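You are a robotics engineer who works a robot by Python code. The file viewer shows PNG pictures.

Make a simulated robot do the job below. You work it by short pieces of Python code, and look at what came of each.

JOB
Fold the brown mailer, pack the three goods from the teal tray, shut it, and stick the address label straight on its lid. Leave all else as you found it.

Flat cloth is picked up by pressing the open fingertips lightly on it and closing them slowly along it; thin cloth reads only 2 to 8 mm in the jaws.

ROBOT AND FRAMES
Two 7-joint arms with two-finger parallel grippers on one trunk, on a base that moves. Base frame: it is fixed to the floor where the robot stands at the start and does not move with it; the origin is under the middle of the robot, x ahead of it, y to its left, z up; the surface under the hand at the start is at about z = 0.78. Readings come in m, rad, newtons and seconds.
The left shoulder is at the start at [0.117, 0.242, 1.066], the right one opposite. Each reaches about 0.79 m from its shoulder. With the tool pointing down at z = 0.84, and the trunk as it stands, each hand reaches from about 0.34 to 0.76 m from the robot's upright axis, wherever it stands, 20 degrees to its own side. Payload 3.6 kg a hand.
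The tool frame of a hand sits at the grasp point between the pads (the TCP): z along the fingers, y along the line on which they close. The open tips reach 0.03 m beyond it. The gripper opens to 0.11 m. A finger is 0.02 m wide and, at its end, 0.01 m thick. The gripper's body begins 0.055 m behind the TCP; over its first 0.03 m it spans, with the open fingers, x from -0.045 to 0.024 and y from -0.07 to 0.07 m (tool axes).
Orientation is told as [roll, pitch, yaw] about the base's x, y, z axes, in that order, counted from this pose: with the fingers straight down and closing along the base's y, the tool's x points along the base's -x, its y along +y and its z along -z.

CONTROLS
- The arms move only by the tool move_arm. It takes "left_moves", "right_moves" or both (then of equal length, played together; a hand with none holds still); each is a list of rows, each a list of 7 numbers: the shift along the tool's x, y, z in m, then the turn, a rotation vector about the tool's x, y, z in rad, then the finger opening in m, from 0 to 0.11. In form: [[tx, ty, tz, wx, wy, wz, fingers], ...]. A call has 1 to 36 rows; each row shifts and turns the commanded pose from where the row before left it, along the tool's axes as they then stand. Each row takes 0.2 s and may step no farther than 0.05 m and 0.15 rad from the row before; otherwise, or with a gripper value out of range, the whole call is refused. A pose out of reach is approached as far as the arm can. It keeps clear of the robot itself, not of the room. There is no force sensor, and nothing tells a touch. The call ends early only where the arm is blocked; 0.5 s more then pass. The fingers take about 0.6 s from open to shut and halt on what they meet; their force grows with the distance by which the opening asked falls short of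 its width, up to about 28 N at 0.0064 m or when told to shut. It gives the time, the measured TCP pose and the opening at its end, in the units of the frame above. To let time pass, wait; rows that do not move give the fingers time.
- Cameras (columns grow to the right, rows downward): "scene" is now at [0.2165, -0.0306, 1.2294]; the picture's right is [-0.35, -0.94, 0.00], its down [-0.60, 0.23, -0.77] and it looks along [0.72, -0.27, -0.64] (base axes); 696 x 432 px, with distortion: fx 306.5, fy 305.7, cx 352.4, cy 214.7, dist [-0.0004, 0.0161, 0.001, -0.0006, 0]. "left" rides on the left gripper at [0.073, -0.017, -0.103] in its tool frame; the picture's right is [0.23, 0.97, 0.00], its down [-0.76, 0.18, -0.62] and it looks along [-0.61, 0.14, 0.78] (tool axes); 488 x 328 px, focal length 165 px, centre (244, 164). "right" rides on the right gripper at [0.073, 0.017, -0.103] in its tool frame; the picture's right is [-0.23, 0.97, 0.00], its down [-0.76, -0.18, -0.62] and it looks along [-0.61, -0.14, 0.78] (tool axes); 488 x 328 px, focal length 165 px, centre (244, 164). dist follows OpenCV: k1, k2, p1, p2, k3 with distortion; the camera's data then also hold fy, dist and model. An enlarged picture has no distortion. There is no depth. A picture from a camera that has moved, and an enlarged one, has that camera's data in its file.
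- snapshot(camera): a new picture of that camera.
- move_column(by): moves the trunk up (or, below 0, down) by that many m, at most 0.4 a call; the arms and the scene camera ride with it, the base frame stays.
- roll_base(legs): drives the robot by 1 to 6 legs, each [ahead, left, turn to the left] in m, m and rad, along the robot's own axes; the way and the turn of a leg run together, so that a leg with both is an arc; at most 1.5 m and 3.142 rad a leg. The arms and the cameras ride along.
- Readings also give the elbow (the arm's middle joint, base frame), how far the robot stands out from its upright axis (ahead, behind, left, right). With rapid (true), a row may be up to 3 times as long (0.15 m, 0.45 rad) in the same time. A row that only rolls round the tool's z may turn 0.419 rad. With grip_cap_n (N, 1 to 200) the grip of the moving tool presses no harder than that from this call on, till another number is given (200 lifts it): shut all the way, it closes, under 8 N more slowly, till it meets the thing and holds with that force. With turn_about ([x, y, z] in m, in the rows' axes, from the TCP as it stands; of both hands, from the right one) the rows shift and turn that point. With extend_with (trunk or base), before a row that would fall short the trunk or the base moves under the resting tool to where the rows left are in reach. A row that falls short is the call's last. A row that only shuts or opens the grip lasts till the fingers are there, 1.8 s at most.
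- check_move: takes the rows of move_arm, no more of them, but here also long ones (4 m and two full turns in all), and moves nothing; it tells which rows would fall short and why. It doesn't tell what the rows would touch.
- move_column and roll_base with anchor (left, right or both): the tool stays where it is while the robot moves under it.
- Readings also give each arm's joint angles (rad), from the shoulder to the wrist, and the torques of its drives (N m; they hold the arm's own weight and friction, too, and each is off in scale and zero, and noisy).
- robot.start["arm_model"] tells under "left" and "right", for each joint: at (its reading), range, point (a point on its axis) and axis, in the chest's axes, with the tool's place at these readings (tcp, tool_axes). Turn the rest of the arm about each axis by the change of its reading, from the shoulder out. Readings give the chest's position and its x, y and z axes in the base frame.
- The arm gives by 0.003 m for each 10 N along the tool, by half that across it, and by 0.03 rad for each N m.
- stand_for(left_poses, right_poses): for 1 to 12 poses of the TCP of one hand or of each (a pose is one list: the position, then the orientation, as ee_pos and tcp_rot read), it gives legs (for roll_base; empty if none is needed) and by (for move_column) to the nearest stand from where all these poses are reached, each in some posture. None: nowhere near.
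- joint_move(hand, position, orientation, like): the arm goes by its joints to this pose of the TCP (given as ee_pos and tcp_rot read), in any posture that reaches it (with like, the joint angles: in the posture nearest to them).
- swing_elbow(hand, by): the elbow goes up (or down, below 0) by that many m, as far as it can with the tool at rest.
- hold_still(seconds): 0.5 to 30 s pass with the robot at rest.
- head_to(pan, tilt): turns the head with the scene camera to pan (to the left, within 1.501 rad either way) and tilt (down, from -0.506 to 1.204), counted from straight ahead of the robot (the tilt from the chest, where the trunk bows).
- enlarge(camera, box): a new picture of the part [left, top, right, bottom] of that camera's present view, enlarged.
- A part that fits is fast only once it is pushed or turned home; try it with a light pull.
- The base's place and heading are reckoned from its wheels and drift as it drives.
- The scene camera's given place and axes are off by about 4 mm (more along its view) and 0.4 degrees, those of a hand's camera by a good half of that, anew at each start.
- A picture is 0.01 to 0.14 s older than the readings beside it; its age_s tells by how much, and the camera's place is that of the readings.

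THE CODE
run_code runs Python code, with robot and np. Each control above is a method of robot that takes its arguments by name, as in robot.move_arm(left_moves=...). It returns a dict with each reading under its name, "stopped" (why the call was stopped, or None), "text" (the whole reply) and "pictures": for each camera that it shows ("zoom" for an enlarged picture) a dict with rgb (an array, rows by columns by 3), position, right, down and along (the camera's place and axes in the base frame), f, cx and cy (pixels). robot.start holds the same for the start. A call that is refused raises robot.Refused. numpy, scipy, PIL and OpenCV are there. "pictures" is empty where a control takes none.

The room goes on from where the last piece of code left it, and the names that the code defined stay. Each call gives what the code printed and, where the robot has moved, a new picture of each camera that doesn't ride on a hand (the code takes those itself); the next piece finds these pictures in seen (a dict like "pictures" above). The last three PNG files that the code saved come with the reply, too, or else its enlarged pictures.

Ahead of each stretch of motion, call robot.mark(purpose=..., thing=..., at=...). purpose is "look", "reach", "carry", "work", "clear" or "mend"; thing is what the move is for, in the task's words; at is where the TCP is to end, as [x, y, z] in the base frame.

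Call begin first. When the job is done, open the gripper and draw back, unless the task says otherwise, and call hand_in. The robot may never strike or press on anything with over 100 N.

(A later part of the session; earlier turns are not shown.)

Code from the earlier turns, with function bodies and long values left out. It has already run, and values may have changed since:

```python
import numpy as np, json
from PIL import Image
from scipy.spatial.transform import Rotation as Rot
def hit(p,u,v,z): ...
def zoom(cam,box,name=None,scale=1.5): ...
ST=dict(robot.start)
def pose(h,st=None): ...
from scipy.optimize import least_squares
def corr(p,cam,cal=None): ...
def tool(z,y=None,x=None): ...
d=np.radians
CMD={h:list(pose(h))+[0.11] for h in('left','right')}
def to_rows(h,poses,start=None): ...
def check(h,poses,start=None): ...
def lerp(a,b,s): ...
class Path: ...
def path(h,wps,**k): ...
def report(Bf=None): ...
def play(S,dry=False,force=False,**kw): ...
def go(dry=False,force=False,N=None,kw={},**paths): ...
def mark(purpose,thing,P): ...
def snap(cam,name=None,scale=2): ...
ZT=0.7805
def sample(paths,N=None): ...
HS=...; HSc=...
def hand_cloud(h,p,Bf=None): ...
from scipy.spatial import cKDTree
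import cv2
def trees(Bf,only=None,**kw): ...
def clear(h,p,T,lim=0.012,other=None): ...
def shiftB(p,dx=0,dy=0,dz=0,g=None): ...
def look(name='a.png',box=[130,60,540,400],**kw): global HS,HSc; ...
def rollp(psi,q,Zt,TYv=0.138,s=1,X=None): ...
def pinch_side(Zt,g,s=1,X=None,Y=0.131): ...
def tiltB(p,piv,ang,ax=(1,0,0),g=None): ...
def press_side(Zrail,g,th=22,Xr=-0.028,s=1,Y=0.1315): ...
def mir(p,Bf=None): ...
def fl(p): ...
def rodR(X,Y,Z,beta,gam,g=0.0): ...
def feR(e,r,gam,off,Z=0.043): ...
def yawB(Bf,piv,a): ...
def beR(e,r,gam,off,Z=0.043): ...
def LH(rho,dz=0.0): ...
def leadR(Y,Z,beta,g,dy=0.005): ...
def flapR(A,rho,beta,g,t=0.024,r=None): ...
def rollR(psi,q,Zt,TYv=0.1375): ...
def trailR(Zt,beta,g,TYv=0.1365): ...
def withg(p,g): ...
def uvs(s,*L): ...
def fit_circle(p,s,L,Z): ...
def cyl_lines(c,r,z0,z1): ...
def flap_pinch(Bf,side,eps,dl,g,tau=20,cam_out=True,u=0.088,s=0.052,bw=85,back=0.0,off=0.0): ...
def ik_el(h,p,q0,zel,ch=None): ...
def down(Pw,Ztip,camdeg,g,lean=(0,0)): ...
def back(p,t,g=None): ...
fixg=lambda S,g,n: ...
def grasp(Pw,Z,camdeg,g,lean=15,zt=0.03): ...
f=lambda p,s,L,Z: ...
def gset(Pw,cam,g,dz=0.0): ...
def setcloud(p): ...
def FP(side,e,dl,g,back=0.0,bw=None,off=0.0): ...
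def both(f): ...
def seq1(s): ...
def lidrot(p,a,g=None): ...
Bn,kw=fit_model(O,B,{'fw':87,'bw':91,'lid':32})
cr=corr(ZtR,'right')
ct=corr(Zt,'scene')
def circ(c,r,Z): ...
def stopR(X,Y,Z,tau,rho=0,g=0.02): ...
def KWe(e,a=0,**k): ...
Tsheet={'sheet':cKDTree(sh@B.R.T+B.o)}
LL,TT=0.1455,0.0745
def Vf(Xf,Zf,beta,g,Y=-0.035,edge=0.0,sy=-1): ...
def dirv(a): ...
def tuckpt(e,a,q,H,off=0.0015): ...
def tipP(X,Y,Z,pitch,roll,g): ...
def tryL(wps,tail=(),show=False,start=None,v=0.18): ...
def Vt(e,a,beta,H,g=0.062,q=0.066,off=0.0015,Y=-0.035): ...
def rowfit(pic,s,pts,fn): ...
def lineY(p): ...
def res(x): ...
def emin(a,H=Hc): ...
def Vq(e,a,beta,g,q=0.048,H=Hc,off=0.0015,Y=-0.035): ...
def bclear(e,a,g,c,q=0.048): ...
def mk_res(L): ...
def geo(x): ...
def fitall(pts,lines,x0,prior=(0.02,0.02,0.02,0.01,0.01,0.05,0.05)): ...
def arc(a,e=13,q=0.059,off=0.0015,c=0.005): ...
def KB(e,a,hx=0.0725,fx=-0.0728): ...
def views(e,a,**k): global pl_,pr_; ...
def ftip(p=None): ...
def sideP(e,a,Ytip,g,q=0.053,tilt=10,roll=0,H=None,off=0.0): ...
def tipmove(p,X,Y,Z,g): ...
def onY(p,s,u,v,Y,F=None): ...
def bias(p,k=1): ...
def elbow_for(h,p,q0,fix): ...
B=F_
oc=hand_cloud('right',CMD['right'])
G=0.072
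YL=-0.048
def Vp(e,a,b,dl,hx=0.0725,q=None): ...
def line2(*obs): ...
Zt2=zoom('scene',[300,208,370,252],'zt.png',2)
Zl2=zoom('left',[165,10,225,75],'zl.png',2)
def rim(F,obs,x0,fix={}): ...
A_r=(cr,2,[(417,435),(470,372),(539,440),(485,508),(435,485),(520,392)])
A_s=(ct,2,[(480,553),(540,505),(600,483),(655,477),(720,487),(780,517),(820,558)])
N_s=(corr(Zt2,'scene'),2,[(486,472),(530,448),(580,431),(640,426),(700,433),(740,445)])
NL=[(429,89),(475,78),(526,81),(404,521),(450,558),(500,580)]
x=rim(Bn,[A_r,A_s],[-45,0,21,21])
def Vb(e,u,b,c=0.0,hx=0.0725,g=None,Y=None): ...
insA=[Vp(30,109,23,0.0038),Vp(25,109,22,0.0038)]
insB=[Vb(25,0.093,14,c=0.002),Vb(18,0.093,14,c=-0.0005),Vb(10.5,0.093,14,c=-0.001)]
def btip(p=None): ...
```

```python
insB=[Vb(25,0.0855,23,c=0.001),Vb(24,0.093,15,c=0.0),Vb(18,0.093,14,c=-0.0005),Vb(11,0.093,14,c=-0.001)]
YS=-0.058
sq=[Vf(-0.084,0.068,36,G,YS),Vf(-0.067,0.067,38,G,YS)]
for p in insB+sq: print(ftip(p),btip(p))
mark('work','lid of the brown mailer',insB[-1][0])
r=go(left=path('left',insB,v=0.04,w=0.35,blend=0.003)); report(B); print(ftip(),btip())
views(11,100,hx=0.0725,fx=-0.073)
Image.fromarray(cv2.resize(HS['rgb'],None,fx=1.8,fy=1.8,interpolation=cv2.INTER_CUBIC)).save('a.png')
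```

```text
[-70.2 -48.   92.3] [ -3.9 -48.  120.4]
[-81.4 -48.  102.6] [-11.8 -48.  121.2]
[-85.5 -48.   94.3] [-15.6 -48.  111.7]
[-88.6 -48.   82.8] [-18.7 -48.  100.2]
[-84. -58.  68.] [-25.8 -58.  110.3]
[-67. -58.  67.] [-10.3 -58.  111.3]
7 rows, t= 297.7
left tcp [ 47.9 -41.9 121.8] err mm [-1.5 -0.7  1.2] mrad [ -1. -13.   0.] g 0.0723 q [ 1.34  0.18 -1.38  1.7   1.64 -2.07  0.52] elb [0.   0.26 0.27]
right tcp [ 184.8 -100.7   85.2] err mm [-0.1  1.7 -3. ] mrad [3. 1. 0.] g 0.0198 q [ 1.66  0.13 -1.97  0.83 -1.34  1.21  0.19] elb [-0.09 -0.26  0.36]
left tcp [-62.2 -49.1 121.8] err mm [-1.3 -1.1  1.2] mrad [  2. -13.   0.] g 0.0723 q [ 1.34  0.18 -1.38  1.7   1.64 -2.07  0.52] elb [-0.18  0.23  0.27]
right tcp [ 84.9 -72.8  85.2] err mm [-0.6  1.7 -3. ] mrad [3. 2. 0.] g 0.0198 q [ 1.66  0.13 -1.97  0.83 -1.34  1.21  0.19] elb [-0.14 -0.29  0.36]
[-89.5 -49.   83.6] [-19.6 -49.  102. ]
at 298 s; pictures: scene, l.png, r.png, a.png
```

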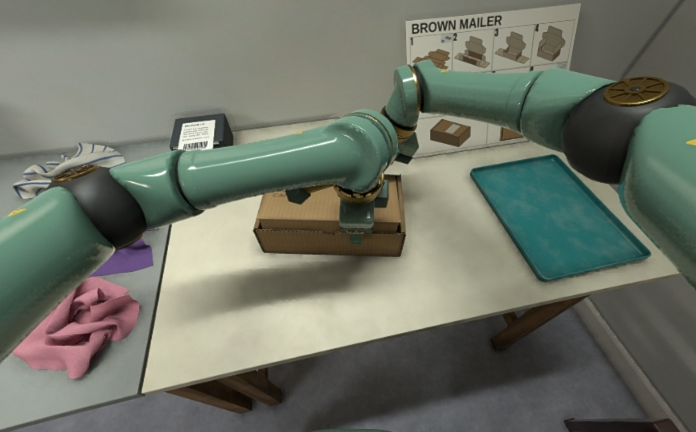

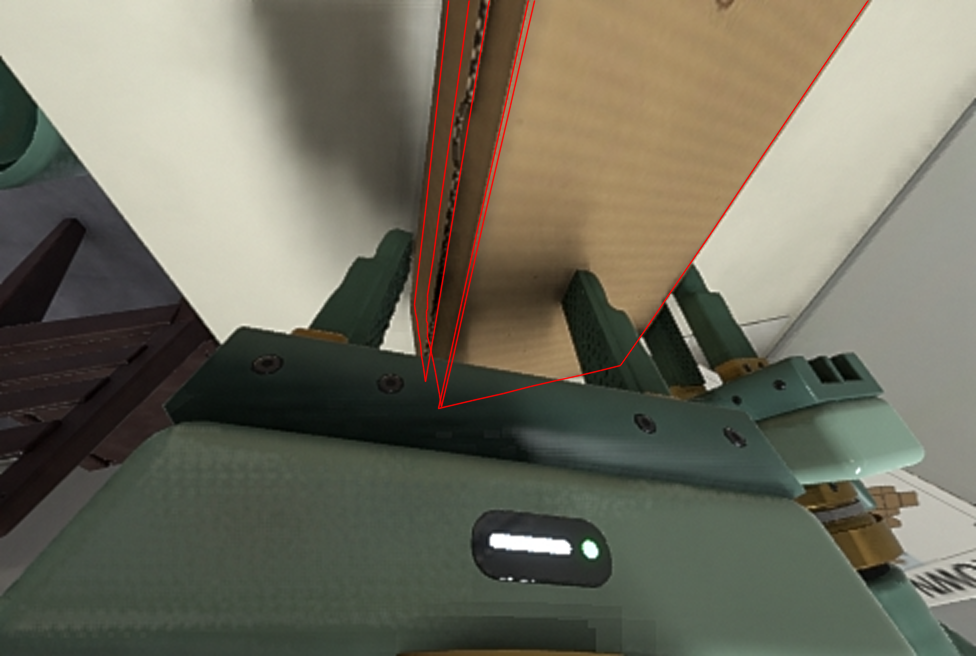

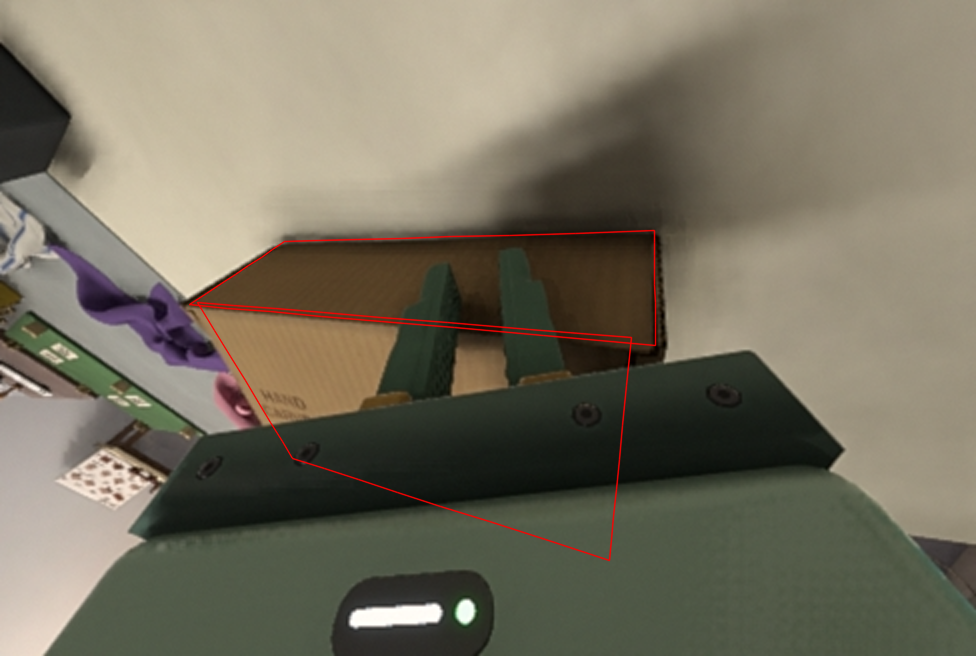

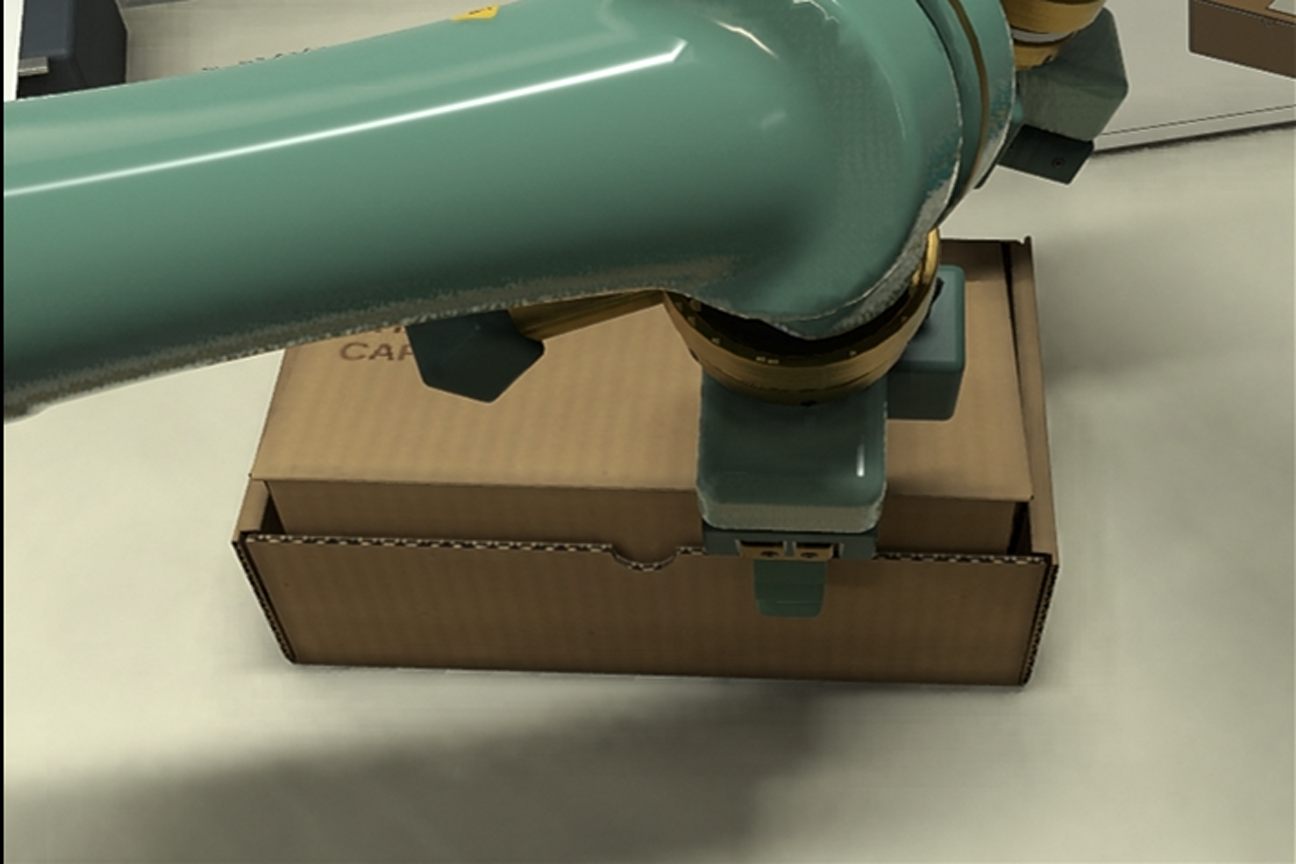

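```python
A0=np.array([-0.0751,0.067]); Hh=np.array([0.0709,0.082]); Eb=np.array([0.0745,0.0015]); XR=0.0740
def rotc(v,th): c,s=np.cos(d(th)),np.sin(d(th)); return np.array([c*v[0]+s*v[1],-s*v[0]+c*v[1]])
R0=tuple(CMD['right'])
def tiltpair(th,dxR,dl=0.0062):
    h=np.array([XR+dxR-0.0015,Eb[1]+rotc(Hh-Eb,th)[1]]); A=h+rotc(A0-Hh,th); u=(h-A)/np.linalg.norm(h-A)
    A=A+u*dl+np.array([0.001,0.0008+0.001*min(1,th/4)])
    return Vf(A[0],A[1],38,G,YS),shiftB(R0,dxR,0,h[1]-0.082)
TH=39; n=11; tt=np.arange(1,n+1)/n; ss=0.35*tt+0.65*(3*tt**2-2*tt**3)
UP=[tiltpair(TH*s_,0.015*s_) for s_ in ss]
hx_=lambda th:rotc(Hh-Eb,th)[0]
n=12; tt=np.arange(1,n+1)/n; ss=0.15*tt+0.85*(3*tt**2-2*tt**3)
DN=[tiltpair(TH*(1-s_),0.015+hx_(TH*(1-s_))-hx_(TH)) for s_ in ss]
sq=[Vf(-0.086,0.068,35,G,YS),tiltpair(0,0)[0]]
print([ftip(p[0]).tolist() for p in (tiltpair(0,0),UP[-1],DN[-1])],np.round(B.inv(DN[-1][1][0])*1000))
print(min(min(round(cKDTree(v).query(w)[0].min()*1000) for v in hand_cloud('right',pr).values() for w in hand_cloud('left',pl).values()) for pl,pr in UP[::3]+[UP[-1]]+DN[::4]))
S=sample({'left':path('left',sq,v=0.04,w=0.5,blend=0.003)})['left']
play({'left':S+[p[0] for p in UP+DN],'right':[R0]*len(S)+[p[1] for p in UP+DN]},dry=True)
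mark('mend','brown mailer (tin against its front wall)',sq[-1][0])
r=play({'left':S}); report(B); print(ftip(),btip())
views(11,100,hx=0.0725,fx=-0.073)
```

```text
[[-66.3, -58.0, 68.4], [-29.2, -58.0, 145.0], [-102.8, -58.0, 68.4]] [ 49. -74.  88.]
19
30 rows: every row is in reach
7 rows, t= 299.4
left tcp [ 46.9 -54.  113.6] err mm [-4.4 -2.  -0.6] mrad [ 8. 10. -1.] g 0.0735 q [ 1.27  0.18 -1.52  1.87  1.17 -2.07  0.68] elb [-0.01  0.26  0.25]
right tcp [ 186.6 -102.8   86.1] err mm [ 1.6 -0.3 -2.1] mrad [ 1. -8. -6.] g 0.0198 q [ 1.67  0.13 -1.97  0.83 -1.35  1.2   0.2 ] elb [-0.09 -0.26  0.36]
left tcp [-60.2 -61.  113.6] err mm [-3.8 -3.  -0.6] mrad [ 5. 11. -1.] g 0.0735 q [ 1.27  0.18 -1.52  1.87  1.17 -2.07  0.68] elb [-0.19  0.23  0.25]
right tcp [ 87.1 -74.3  86.1] err mm [ 1.7  0.1 -2.1] mrad [ 3. -8. -6.] g 0.0198 q [ 1.67  0.13 -1.97  0.83 -1.35  1.2   0.2 ] elb [-0.14 -0.29  0.36]
[-71.2 -60.8  67.5] [-12.8 -61.  112.1]
at 299 s; pictures: scene, a.png, l.png, r.png
```

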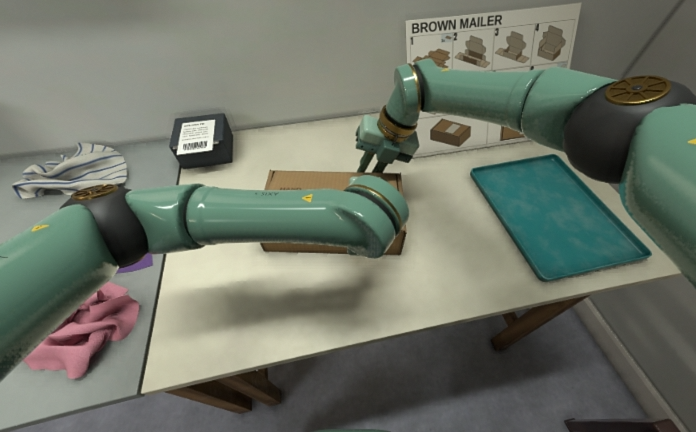

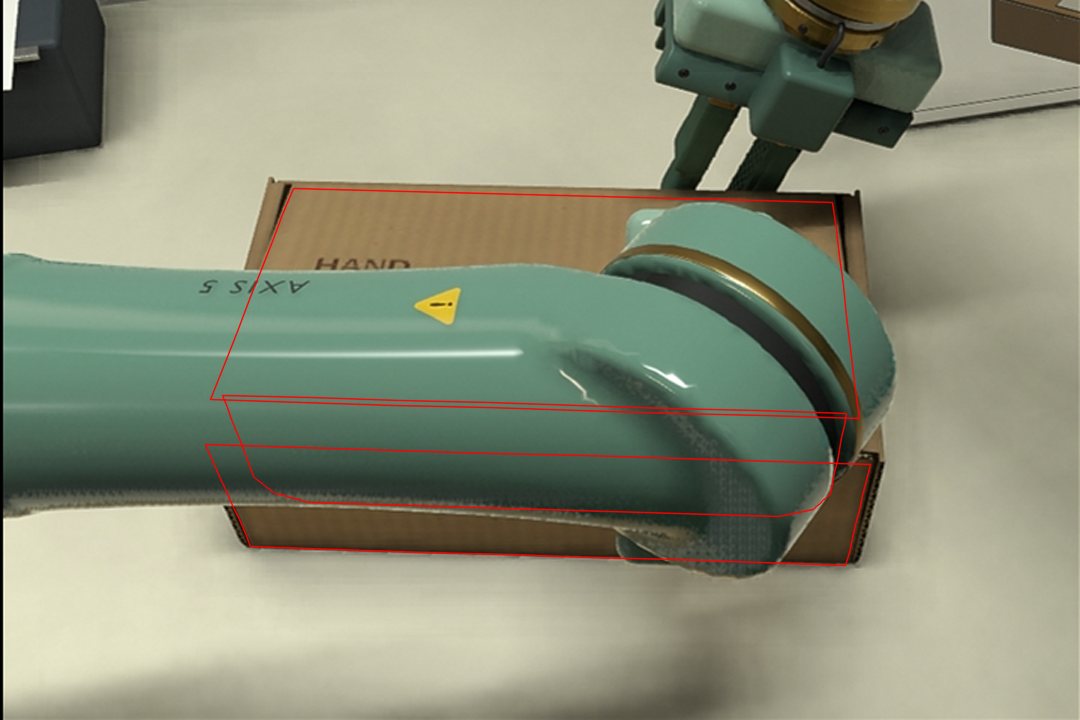

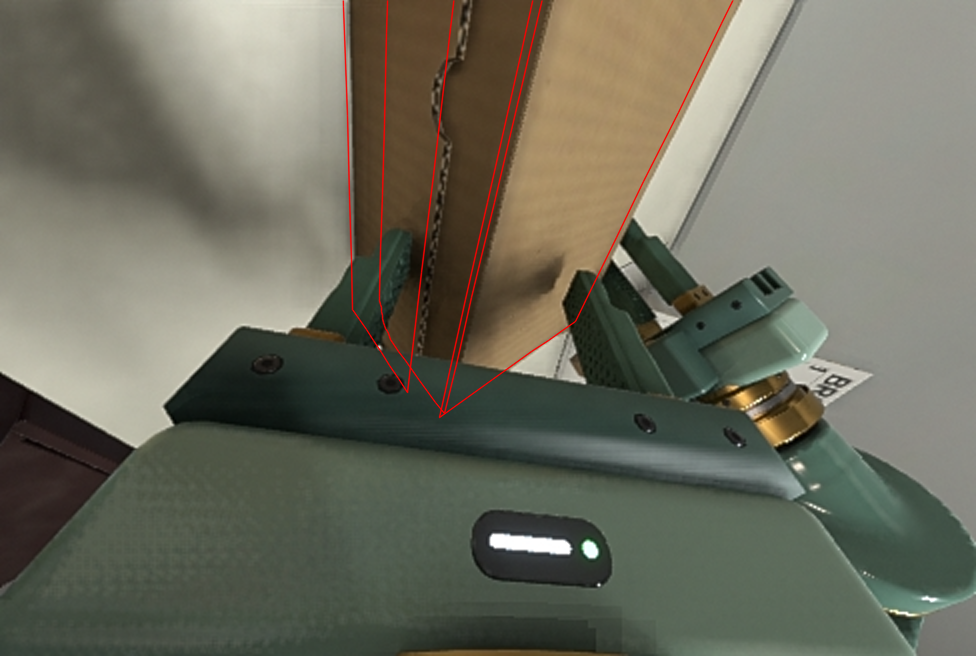

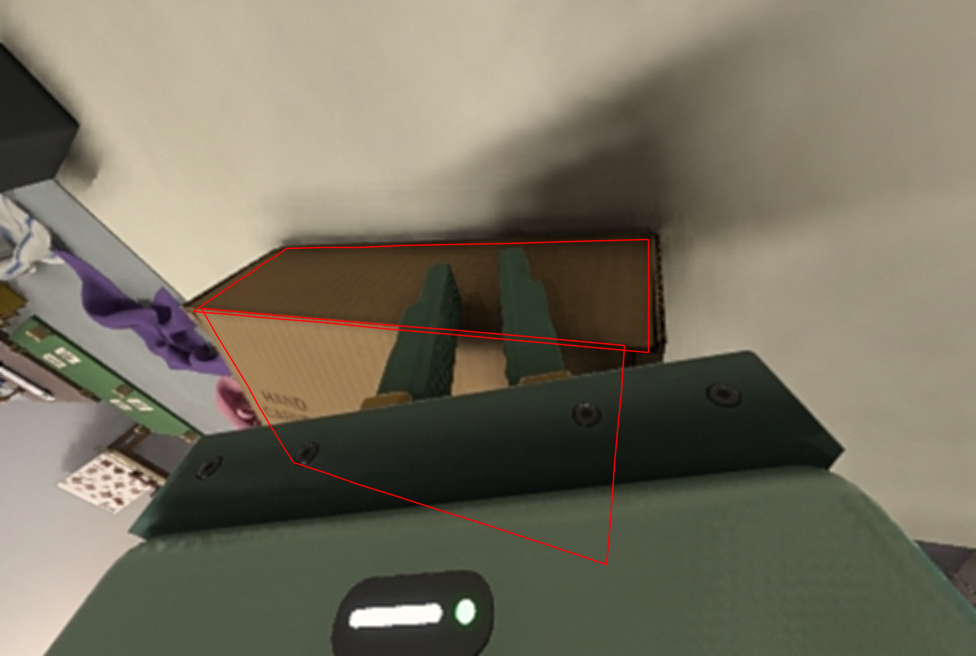

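```python
mark('mend','brown mailer (tin against its front wall)',UP[-1][0][0])
r=play({'left':[p[0] for p in UP],'right':[p[1] for p in UP]}); report(B); print(ftip(),btip())
look('a.png',box=[210,110,450,290]); pl_=snap('left','l.png',2); pr_=snap('right','r.png',2)
```

```text
11 rows, t= 301.9
left tcp [ 82.6 -60.7 193.3] err mm [-4.7  0.3  2.5] mrad [12. 10.  1.] g 0.0728 q [ 1.42  0.16 -1.38  1.81  1.38 -2.14  0.61] elb [0.01 0.25 0.29]
right tcp [ 201.6 -107.1   76.8] err mm [ 2.1 -1.   4.3] mrad [ 2. -5. -3.] g 0.0202 q [ 1.61  0.04 -1.96  0.59 -1.32  1.28  0.04] elb [-0.08 -0.23  0.34]
left tcp [-24.  -58.8 193.3] err mm [-4.7 -0.8  2.5] mrad [ 9. 12.  1.] g 0.0728 q [ 1.42  0.16 -1.38  1.81  1.38 -2.14  0.61] elb [-0.17  0.22  0.29]
right tcp [102.7 -74.9  76.8] err mm [ 2.3 -0.4  4.3] mrad [ 3. -4. -3.] g 0.0202 q [ 1.61  0.04 -1.96  0.59 -1.32  1.28  0.04] elb [-0.14 -0.26  0.34]
[-34.7 -58.4 147.4] [ 23.2 -58.7 191.5]
at 302 s; pictures: scene, a.png, l.png, r.png
```

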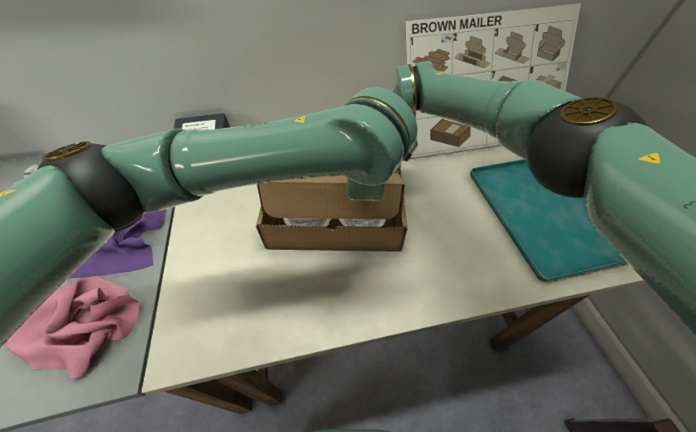

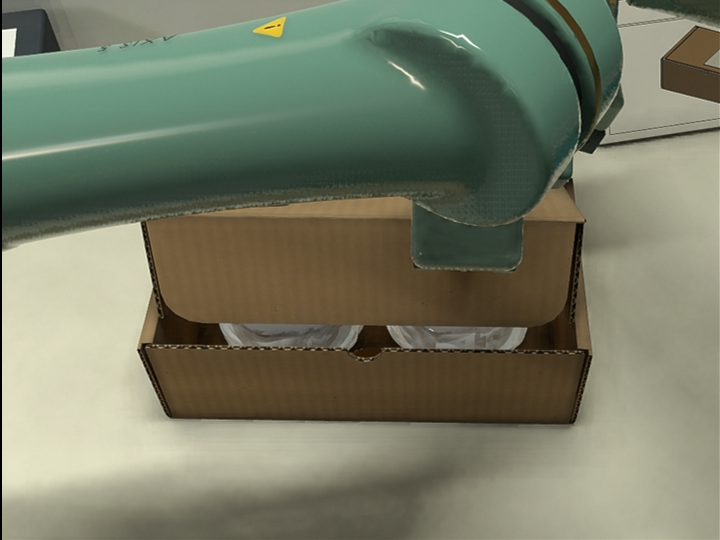

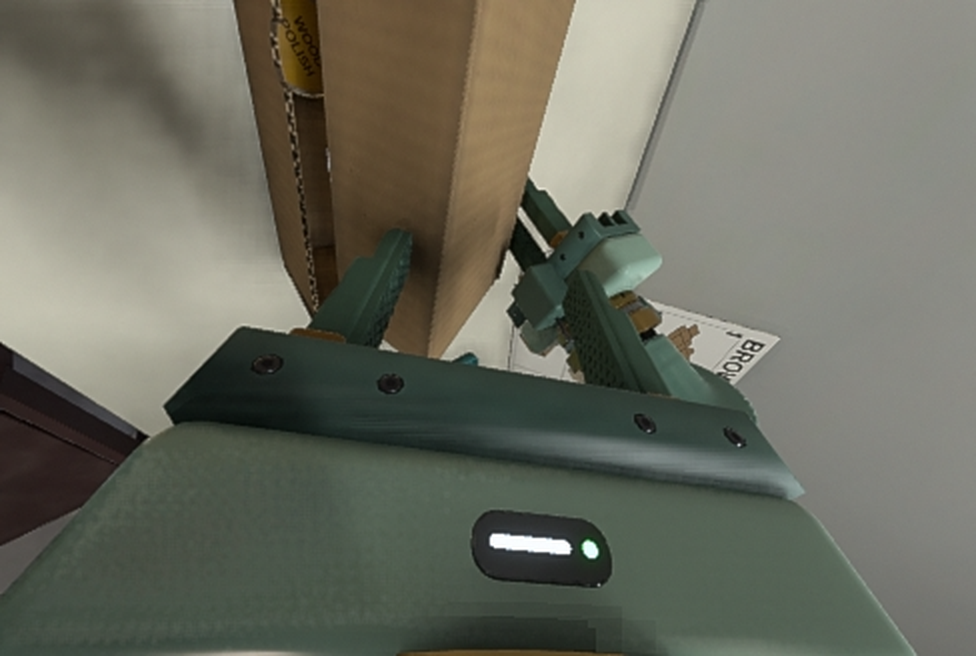

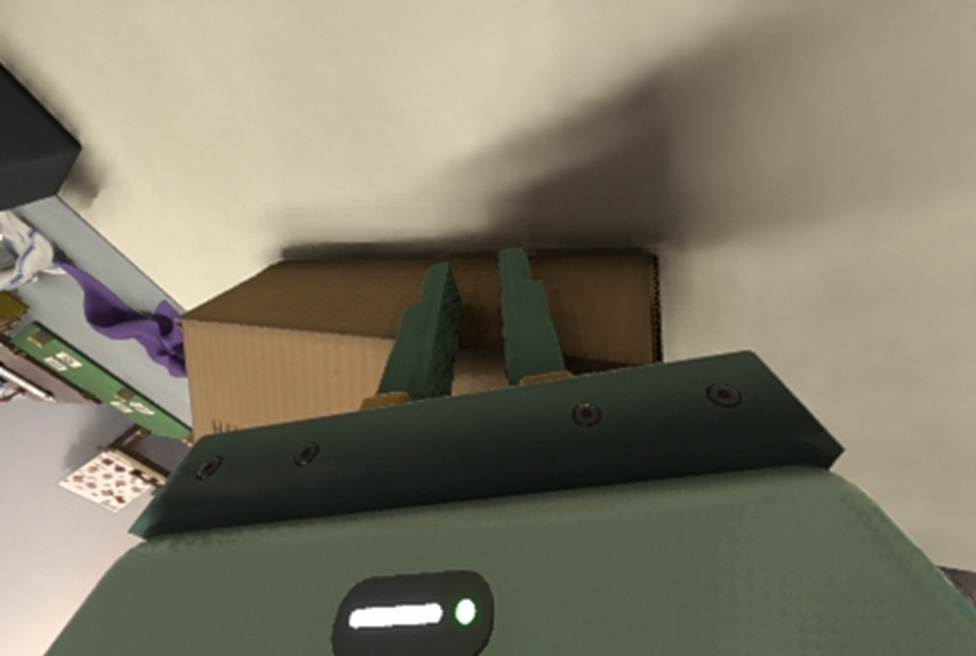

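```python
Zt2=zoom('scene',[300,203,370,252],'zt.png',2)
Zl2=zoom('left',[100,0,200,70],'zl.png',2)
Zb=zoom('scene',[245,170,425,260],'zb.png',2)
print(ST['left_joint torques'],ST['right_joint torques'])
```

```text
[15.48, 0.28, 6.77, -1.52, -2.1, -0.7, 0.03] [10.35, -1.7, 1.76, 2.14, 0.23, 2.01, -0.04]
at 302 s; pictures: zt.png, zl.png, zb.png
```

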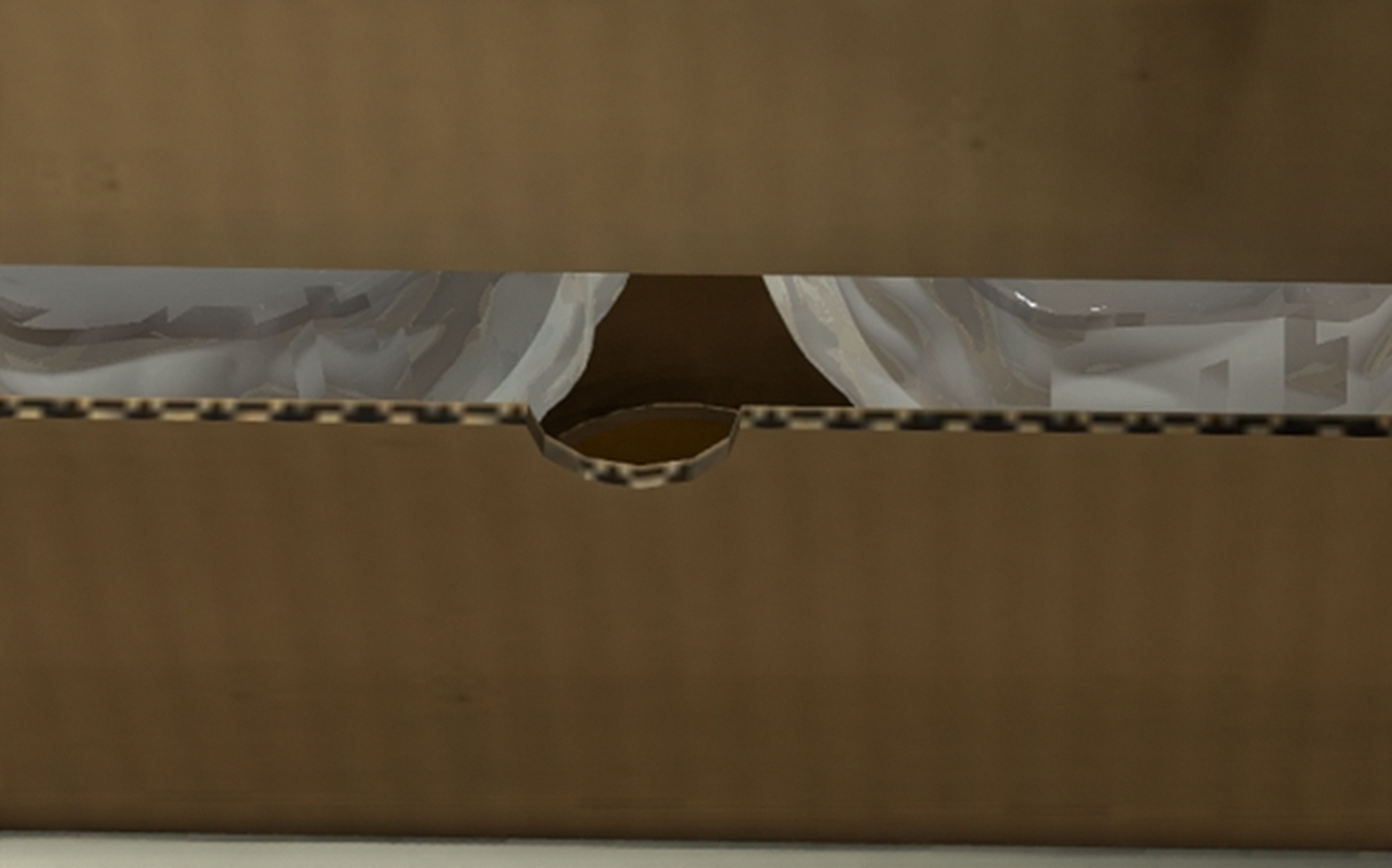

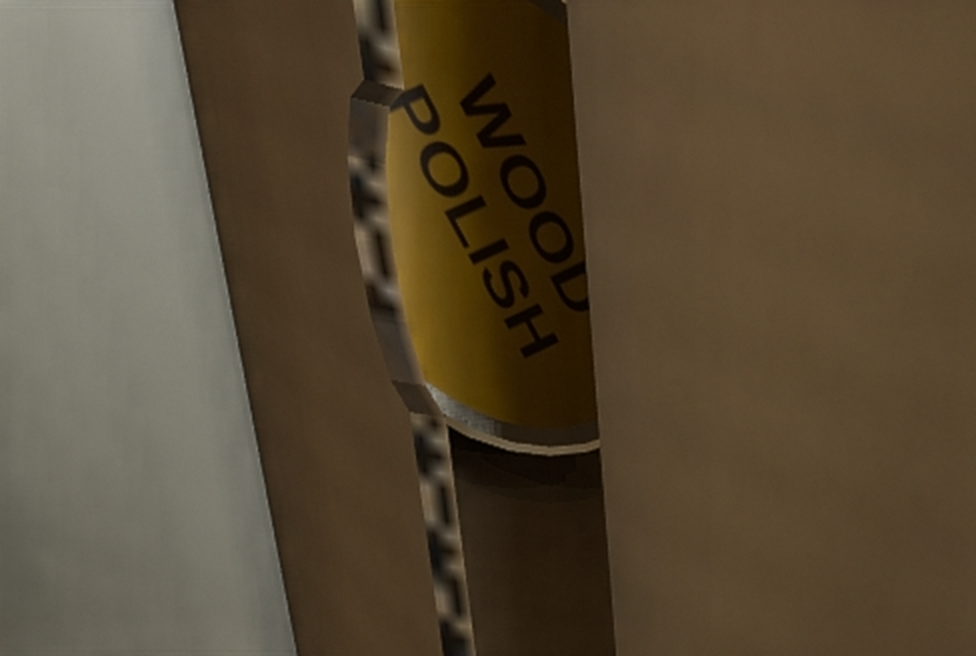

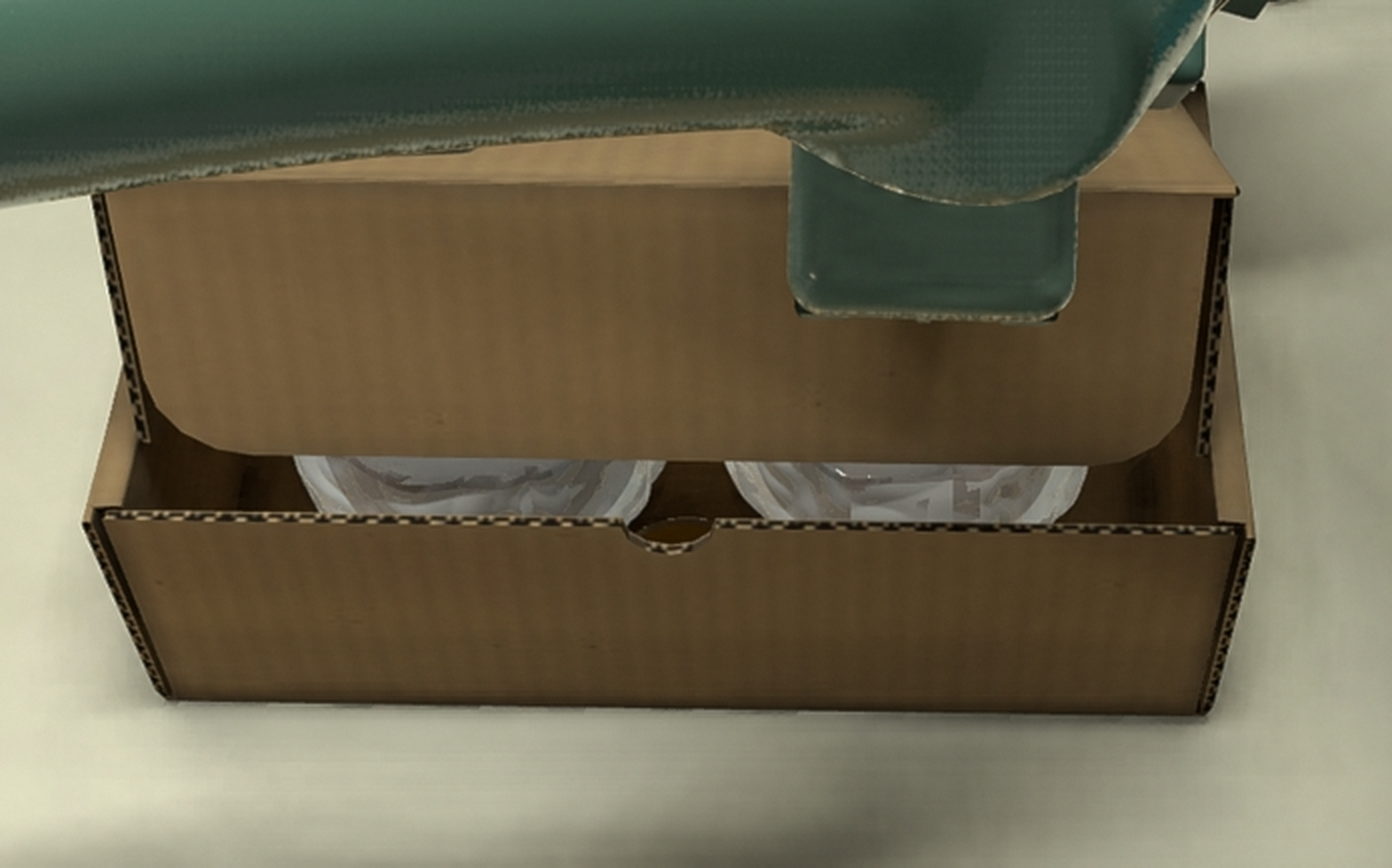

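```python
cb=corr(Zb,'scene')
pts=[(cb,2,'C',-0.125,1239,188),(cb,2,'SF',-0.137,1255,539),(cb,2,'SF',0.137,83,523),(cb,2,'BF',-0.137,1212,712),(cb,2,'BF',0.137,163,697)]
lines=[(cb,2,'T',[(240,454),(1100,465)]),(cb,2,'C',[(300,178),(750,185)]),(cb,2,'FI',[(130,508),(1200,522)]),(cb,2,'FO',[(130,517),(1200,531)]),(cb,2,'BW',[(200,699),(1180,714)]),
       (pl_,2,'T',[(318,0),(337,280)]),(pl_,2,'C',[(480,5),(430,350)]),(pl_,2,'FI',[(300,150),(316,300)]),(pl_,2,'H',[(575,0),(505,250)])]
X_=fitall(pts,lines,np.array([16,0,0,37,112,71,-72.]),prior=(0.02,0.02,0.02,0.01,0.01,0.3,0.05))
F_,P_=geo(X_); print({k:np.round(v*1000,1).tolist() for k,v in P_.items()})
B_old=B; B=F_
print('finger',ftip(),'cmd',ftip(CMD['left']))
e,a,hx=X_[3:6]; C=np.array([hx/1000,0.082])+LL*dirv(180-e); t_=ftip()[[0,2]]/1000; print('q,off',(t_-C)@dirv(180-e+a),(t_-C)@dirv(90-e+a))
P,R=pose('right'); print('R faces',[np.round(B.inv(P+R@np.array([-0.01,y,z]))*1000,1).tolist() for y in(-0.02,0.02) for z in(0.03,0)])
```

```text
{'dx': 10.5, 'dy': -2.1, 'yaw': 1.0, 'e': 34.3, 'a': 111.7, 'hx': 76.3, 'fx': -71.7} [0.5, 0.3, -0.0, -0.9, 0.4, -1.4, -0.8, 0.7, -0.0, 0.3, 1.2, 0.7, 0.4, 0.6, 0.5, -0.0, 0.2, -0.4, -0.4, -0.5, -1.3, 0.8, -1.0, -0.2, -1.0, 1.1, -0.8, 1.4]
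{'C': [-43.1, 165.3], 'T': [-61.7, 91.6], 'Ti': [-58.7, 91.0], 'H': [77.1, 83.2], 'SF': [-75.5, 82.5], 'SB': [75.5, 83.5], 'BF': [-75.5, 0.0], 'FI': [-71.7, 82.0], 'FO': [-74.7, 82.0], 'BW': [-76.0, 0.0]}
finger [-46.3 -55.6 147.4] cmd [-40.7 -55.2 145. ]
q,off 0.016736724321172205 -0.0012901918092462477
R faces [[80.4, -45.5, 55.5], [80.5, -55.9, 83.7], [81.2, -83.1, 41.7], [81.3, -93.4, 69.9]]
at 302 s; pictures: none, as the robot has not moved
```

```python
Hn=np.array([0.0763,0.082]); c0=ftip(CMD['left'])[[0,2]]/1000; YS=ftip(CMD['left'])[1]/1000
def arcpt(de,dr):
    v=rotc(c0-Hn,-de); v=v*(1+dr/np.linalg.norm(v)); p=Hn+v; return Vf(p[0],p[1],38,G,YS)
wl=[arcpt(5,0.0),arcpt(10,0.0005),arcpt(16,0.003)]
print([ftip(p).tolist() for p in wl])
Rup=shiftB(CMD['right'],0,0,0.007)
SL=sample({'left':path('left',wl,v=0.035,blend=0.003)})['left']
SR=[lerp(CMD['right'],Rup,min(1,(i+1)/2)) for i in range(len(SL))]
mark('mend','lid of the brown mailer',wl[-1][0])
r=play({'left':SL,'right':SR}); report(B); print(ftip())
views(19,108,hx=0.0763,fx=-0.0717)
```

```text
[[-45.7, -55.2, 134.6], [-50.3, -55.2, 123.9], [-56.5, -55.2, 110.9]]
7 rows, t= 303.6
left tcp [ 69.8 -58.1 158. ] err mm [-2.2 -0.8  1.2] mrad [6. 1. 3.] g 0.0725 q [ 1.35  0.16 -1.44  1.84  1.28 -2.12  0.66] elb [0.   0.25 0.27]
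right tcp [ 200.5 -106.7   76.4] err mm [ 1.  -0.6 -3.1] mrad [ 2. -1.  2.] g 0.0199 q [ 1.62  0.05 -1.96  0.62 -1.32  1.27  0.06] elb [-0.08 -0.23  0.34]
left tcp [-48.5 -56.5 158. ] err mm [-2.  -1.3  1.2] mrad [6. 2. 3.] g 0.0725 q [ 1.35  0.16 -1.44  1.84  1.28 -2.12  0.66] elb [-0.19  0.23  0.27]
right tcp [ 89.7 -74.3  76.4] err mm [ 1.1 -0.3 -3.1] mrad [ 2. -1.  2.] g 0.0199 q [ 1.62  0.05 -1.96  0.62 -1.32  1.27  0.06] elb [-0.16 -0.26  0.34]
[-58.7 -56.2 112.1]
at 304 s; pictures: scene, a.png, l.png, r.png
```

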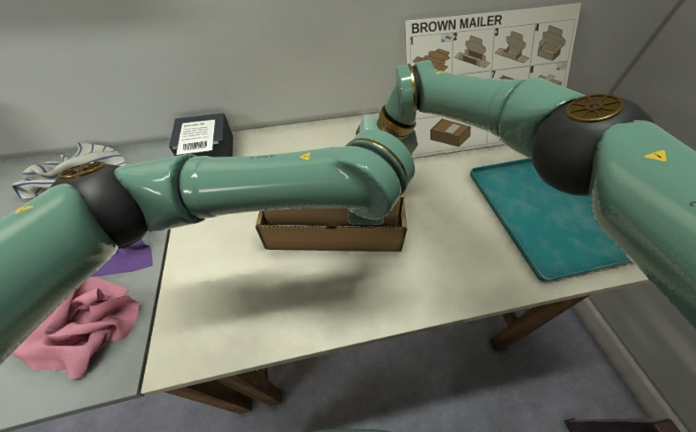

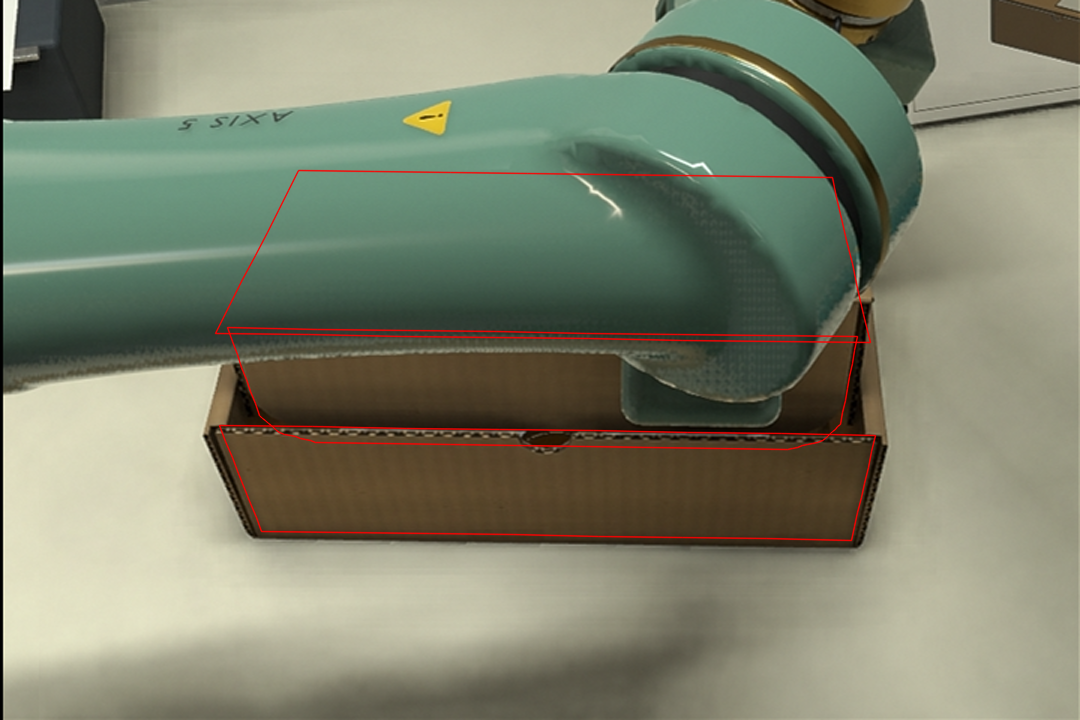

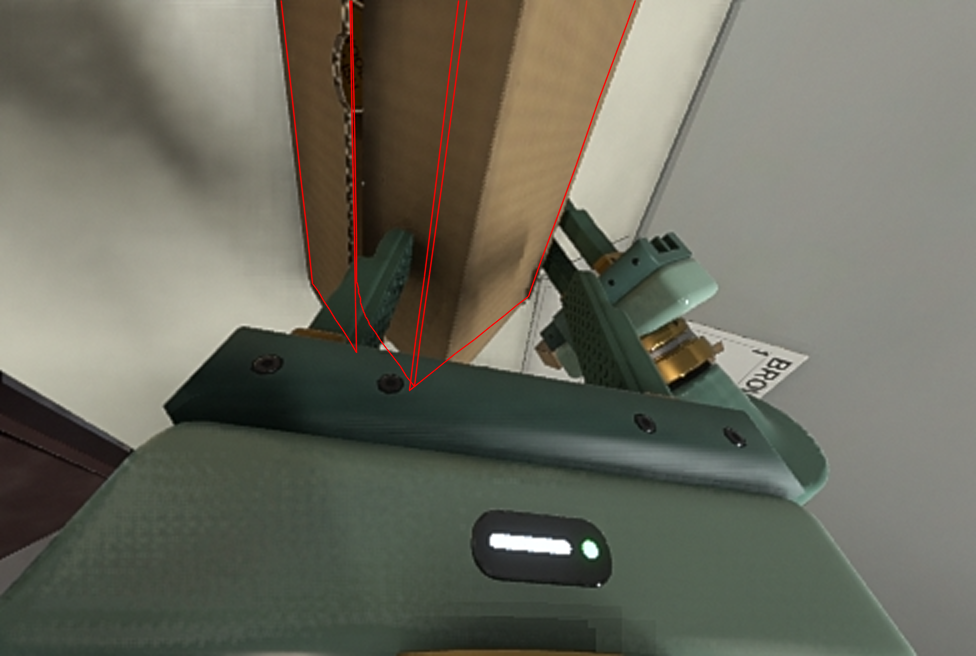

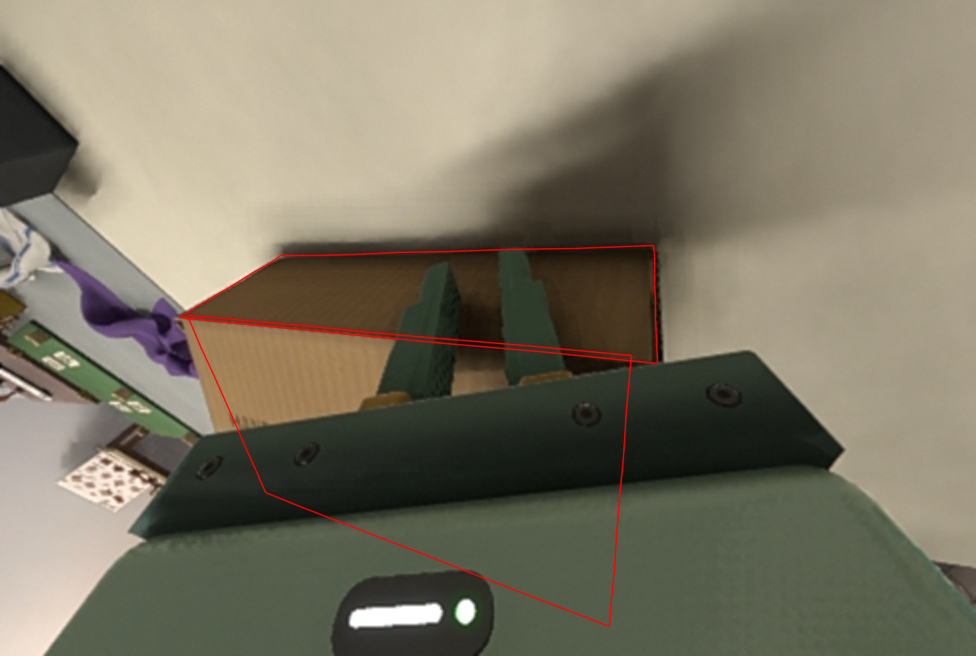

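```python
XS,ZS,TAU,P0=-0.055,0.055,35,-20
def sideL(Y,X=XS,Z=ZS,tau=TAU,pitch=P0,g=0.0):
    R=Rot.from_rotvec([0,d(pitch),0]).as_matrix()@Rot.from_rotvec([-d(tau),0,0]).as_matrix()@tool([0,0,-1],x=[0,1,0])
    return B.pose(np.array([X,Y,Z])-R@np.array([-0.01,0,0.03]),R,g)
def sideR(Y,X=XS,Z=ZS,tau=TAU,pitch=P0,g=0.0):
    R=Rot.from_rotvec([0,d(pitch),0]).as_matrix()@Rot.from_rotvec([d(tau),0,0]).as_matrix()@tool([0,0,-1],x=[1,0,0])
    sy=1 if R[1,1]>0 else -1
    return B.pose(np.array([X,Y-0.003,Z])-R@np.array([0,sy*(g/2+0.007),0.027]),R,g)
L0=tuple(CMD['left']); R0=tuple(CMD['right'])
La=sideL(0.150); Ra=sideR(-0.150)
lw=[shiftB(L0,-0.018,0,0.003),tipmove(lerp(L0,La,0.3),-0.062,0.04,0.165,0.06),tipmove(lerp(L0,La,0.8),-0.06,0.168,0.135,0.02),sideL(0.160,Z=0.075),La]
rw=[shiftB(R0,0.008,-0.02,0.004),tipmove(lerp(R0,Ra,0.25),0.097,-0.165,0.062,0.012),tipmove(lerp(R0,Ra,0.6),0.03,-0.172,0.058,0.0),Ra]
S=sample({'left':Path(L0,lw,v=0.14,blend=0.012),'right':Path(R0,rw,v=0.14,blend=0.012)})
Tq=trees(B,only=('lid','tuck','dL','dR','outL','outR','fw','bw'),**KB(25.5,104,hx=0.0763,fx=-0.0717))
for pl,pr in zip(S['left'],S['right']): print(clear('left',pl,Tq,0.014),'||',clear('right',pr,Tq,0.014))
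Lq,Rq=sideL(0.137-0.0055),sideR(-0.137+0.0055)
EB=np.array([0.0745,0,0.0015])
def tl(p,th): return shiftB(tiltB(p,EB,th,ax=(0,1,0)),0,0,0.0015*min(1,th/3))
fl_=[Lq]+[tl(Lq,t) for t in(10,20,30,42)]; fr_=[Rq]+[tl(Rq,t) for t in(10,20,30,42)]
print(len(S['left']),robot.check_move(left_moves=to_rows('left',S['left']+fl_),right_moves=to_rows('right',S['right']+fr_))['text'])
print(np.round(B.inv(fl_[-1][0])*1000),np.round(B.inv(fr_[-1][0])*1000),clear('right',fr_[-1],Tsheet,0.1))
```

```text
zmin body 159 | f--tuck 7 || zmin body 108 | f+-bw 6, f+-lid 6, f--bw 6, f--lid 5
zmin body 167 |  || zmin body 111 | f+-bw 12, f+-lid 11, f+-outR 13, f+-dR 13, f--bw 11, f--lid 10
zmin body 176 |  || zmin body 110 | f+-bw 12, f+-lid 11, f+-outR 11, f+-dR 13, f--bw 11, f--lid 10
zmin body 184 |  || zmin body 109 | f+-bw 13, f+-outR 12, f--bw 11, f--lid 10, f--outR 11, f--dR 11
zmin body 192 |  || zmin body 108 | f--bw 12, f--outR 11
zmin body 189 |  || zmin body 106 | 
zmin body 183 |  || zmin body 100 | 
zmin body 178 | f+-tuck 14, f+-dL 14 || zmin body 94 | 
zmin body 172 | f+-lid 12, f+-tuck 12, f+-dL 13 || zmin body 88 | 
zmin body 165 |  || zmin body 82 | 
zmin body 140 |  || zmin body 75 | 
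zmin cam 112 |  || zmin body 69 | 
zmin cam 84 |  || zmin body 63 | 
zmin cam 74 |  || zmin body 61 | 
14 every row is in reach
[ 21. 157. 147.] [  21. -156.  146.] zmin body 142 |
at 304 s; pictures: scene
```

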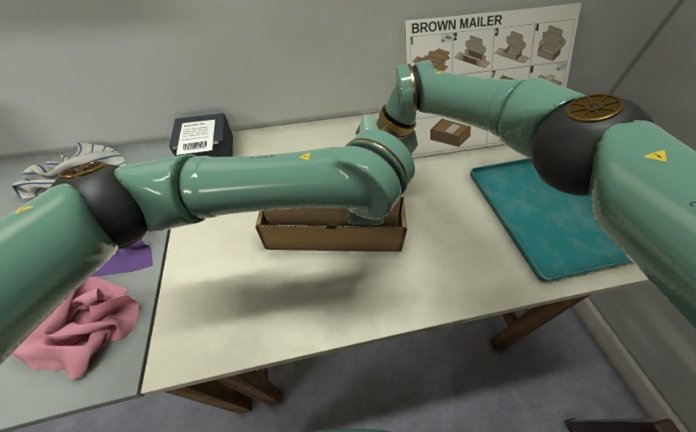

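```python
lw=[tipmove(lerp(L0,La,0.3),-0.064,0.04,0.172,0.06),tipmove(lerp(L0,La,0.8),-0.06,0.170,0.143,0.02),sideL(0.160,Z=0.075),La]
l1=shiftB(L0,-0.018,0,0.002)
Sa={'left':[shiftB(L0,-0.007,0,0),l1],'right':[R0,R0]}
Sb=sample({'left':Path(l1,lw,v=0.14,blend=0.012),'right':Path(R0,rw,v=0.14,blend=0.012)})
mark('mend','brown mailer (tin against its front wall)',La[0])
r=play({h:Sa[h]+Sb[h] for h in Sa}); report(B)
views(25.5,104,hx=0.0763,fx=-0.0717)
Zb=zoom('scene',[245,160,425,260],'a.png',2)
```

```text
16 rows, t= 307.2
left tcp [109.3 170.6  72.1] err mm [-0.4 -0.1 -0.6] mrad [-2. -2.  6.] g 0.0 q [ 0.85  1.   -0.99  1.86  1.69 -1.02 -0.81] elb [-0.11  0.51  0.25]
right tcp [  30.3 -170.3   71.3] err mm [-0.5 -0.4 -0.7] mrad [-2. -1. -2.] g 0.0 q [ 1.64  0.87 -2.04  1.92 -2.01  0.46  0.96] elb [-0.22 -0.44  0.36]
left tcp [-61.8 175.2  72.1] err mm [-0.4 -0.2 -0.6] mrad [-1. -2.  6.] g 0.0 q [ 0.85  1.   -0.99  1.86  1.69 -1.02 -0.81] elb [-0.35  0.45  0.25]
right tcp [ -61.6 -174.8   71.3] err mm [-0.4 -0.5 -0.7] mrad [-2. -2. -2.] g 0.0 q [ 1.64  0.87 -2.04  1.92 -2.01  0.46  0.96] elb [-0.25 -0.5   0.36]
at 307 s; pictures: scene, l.png, r.png, a.png
```

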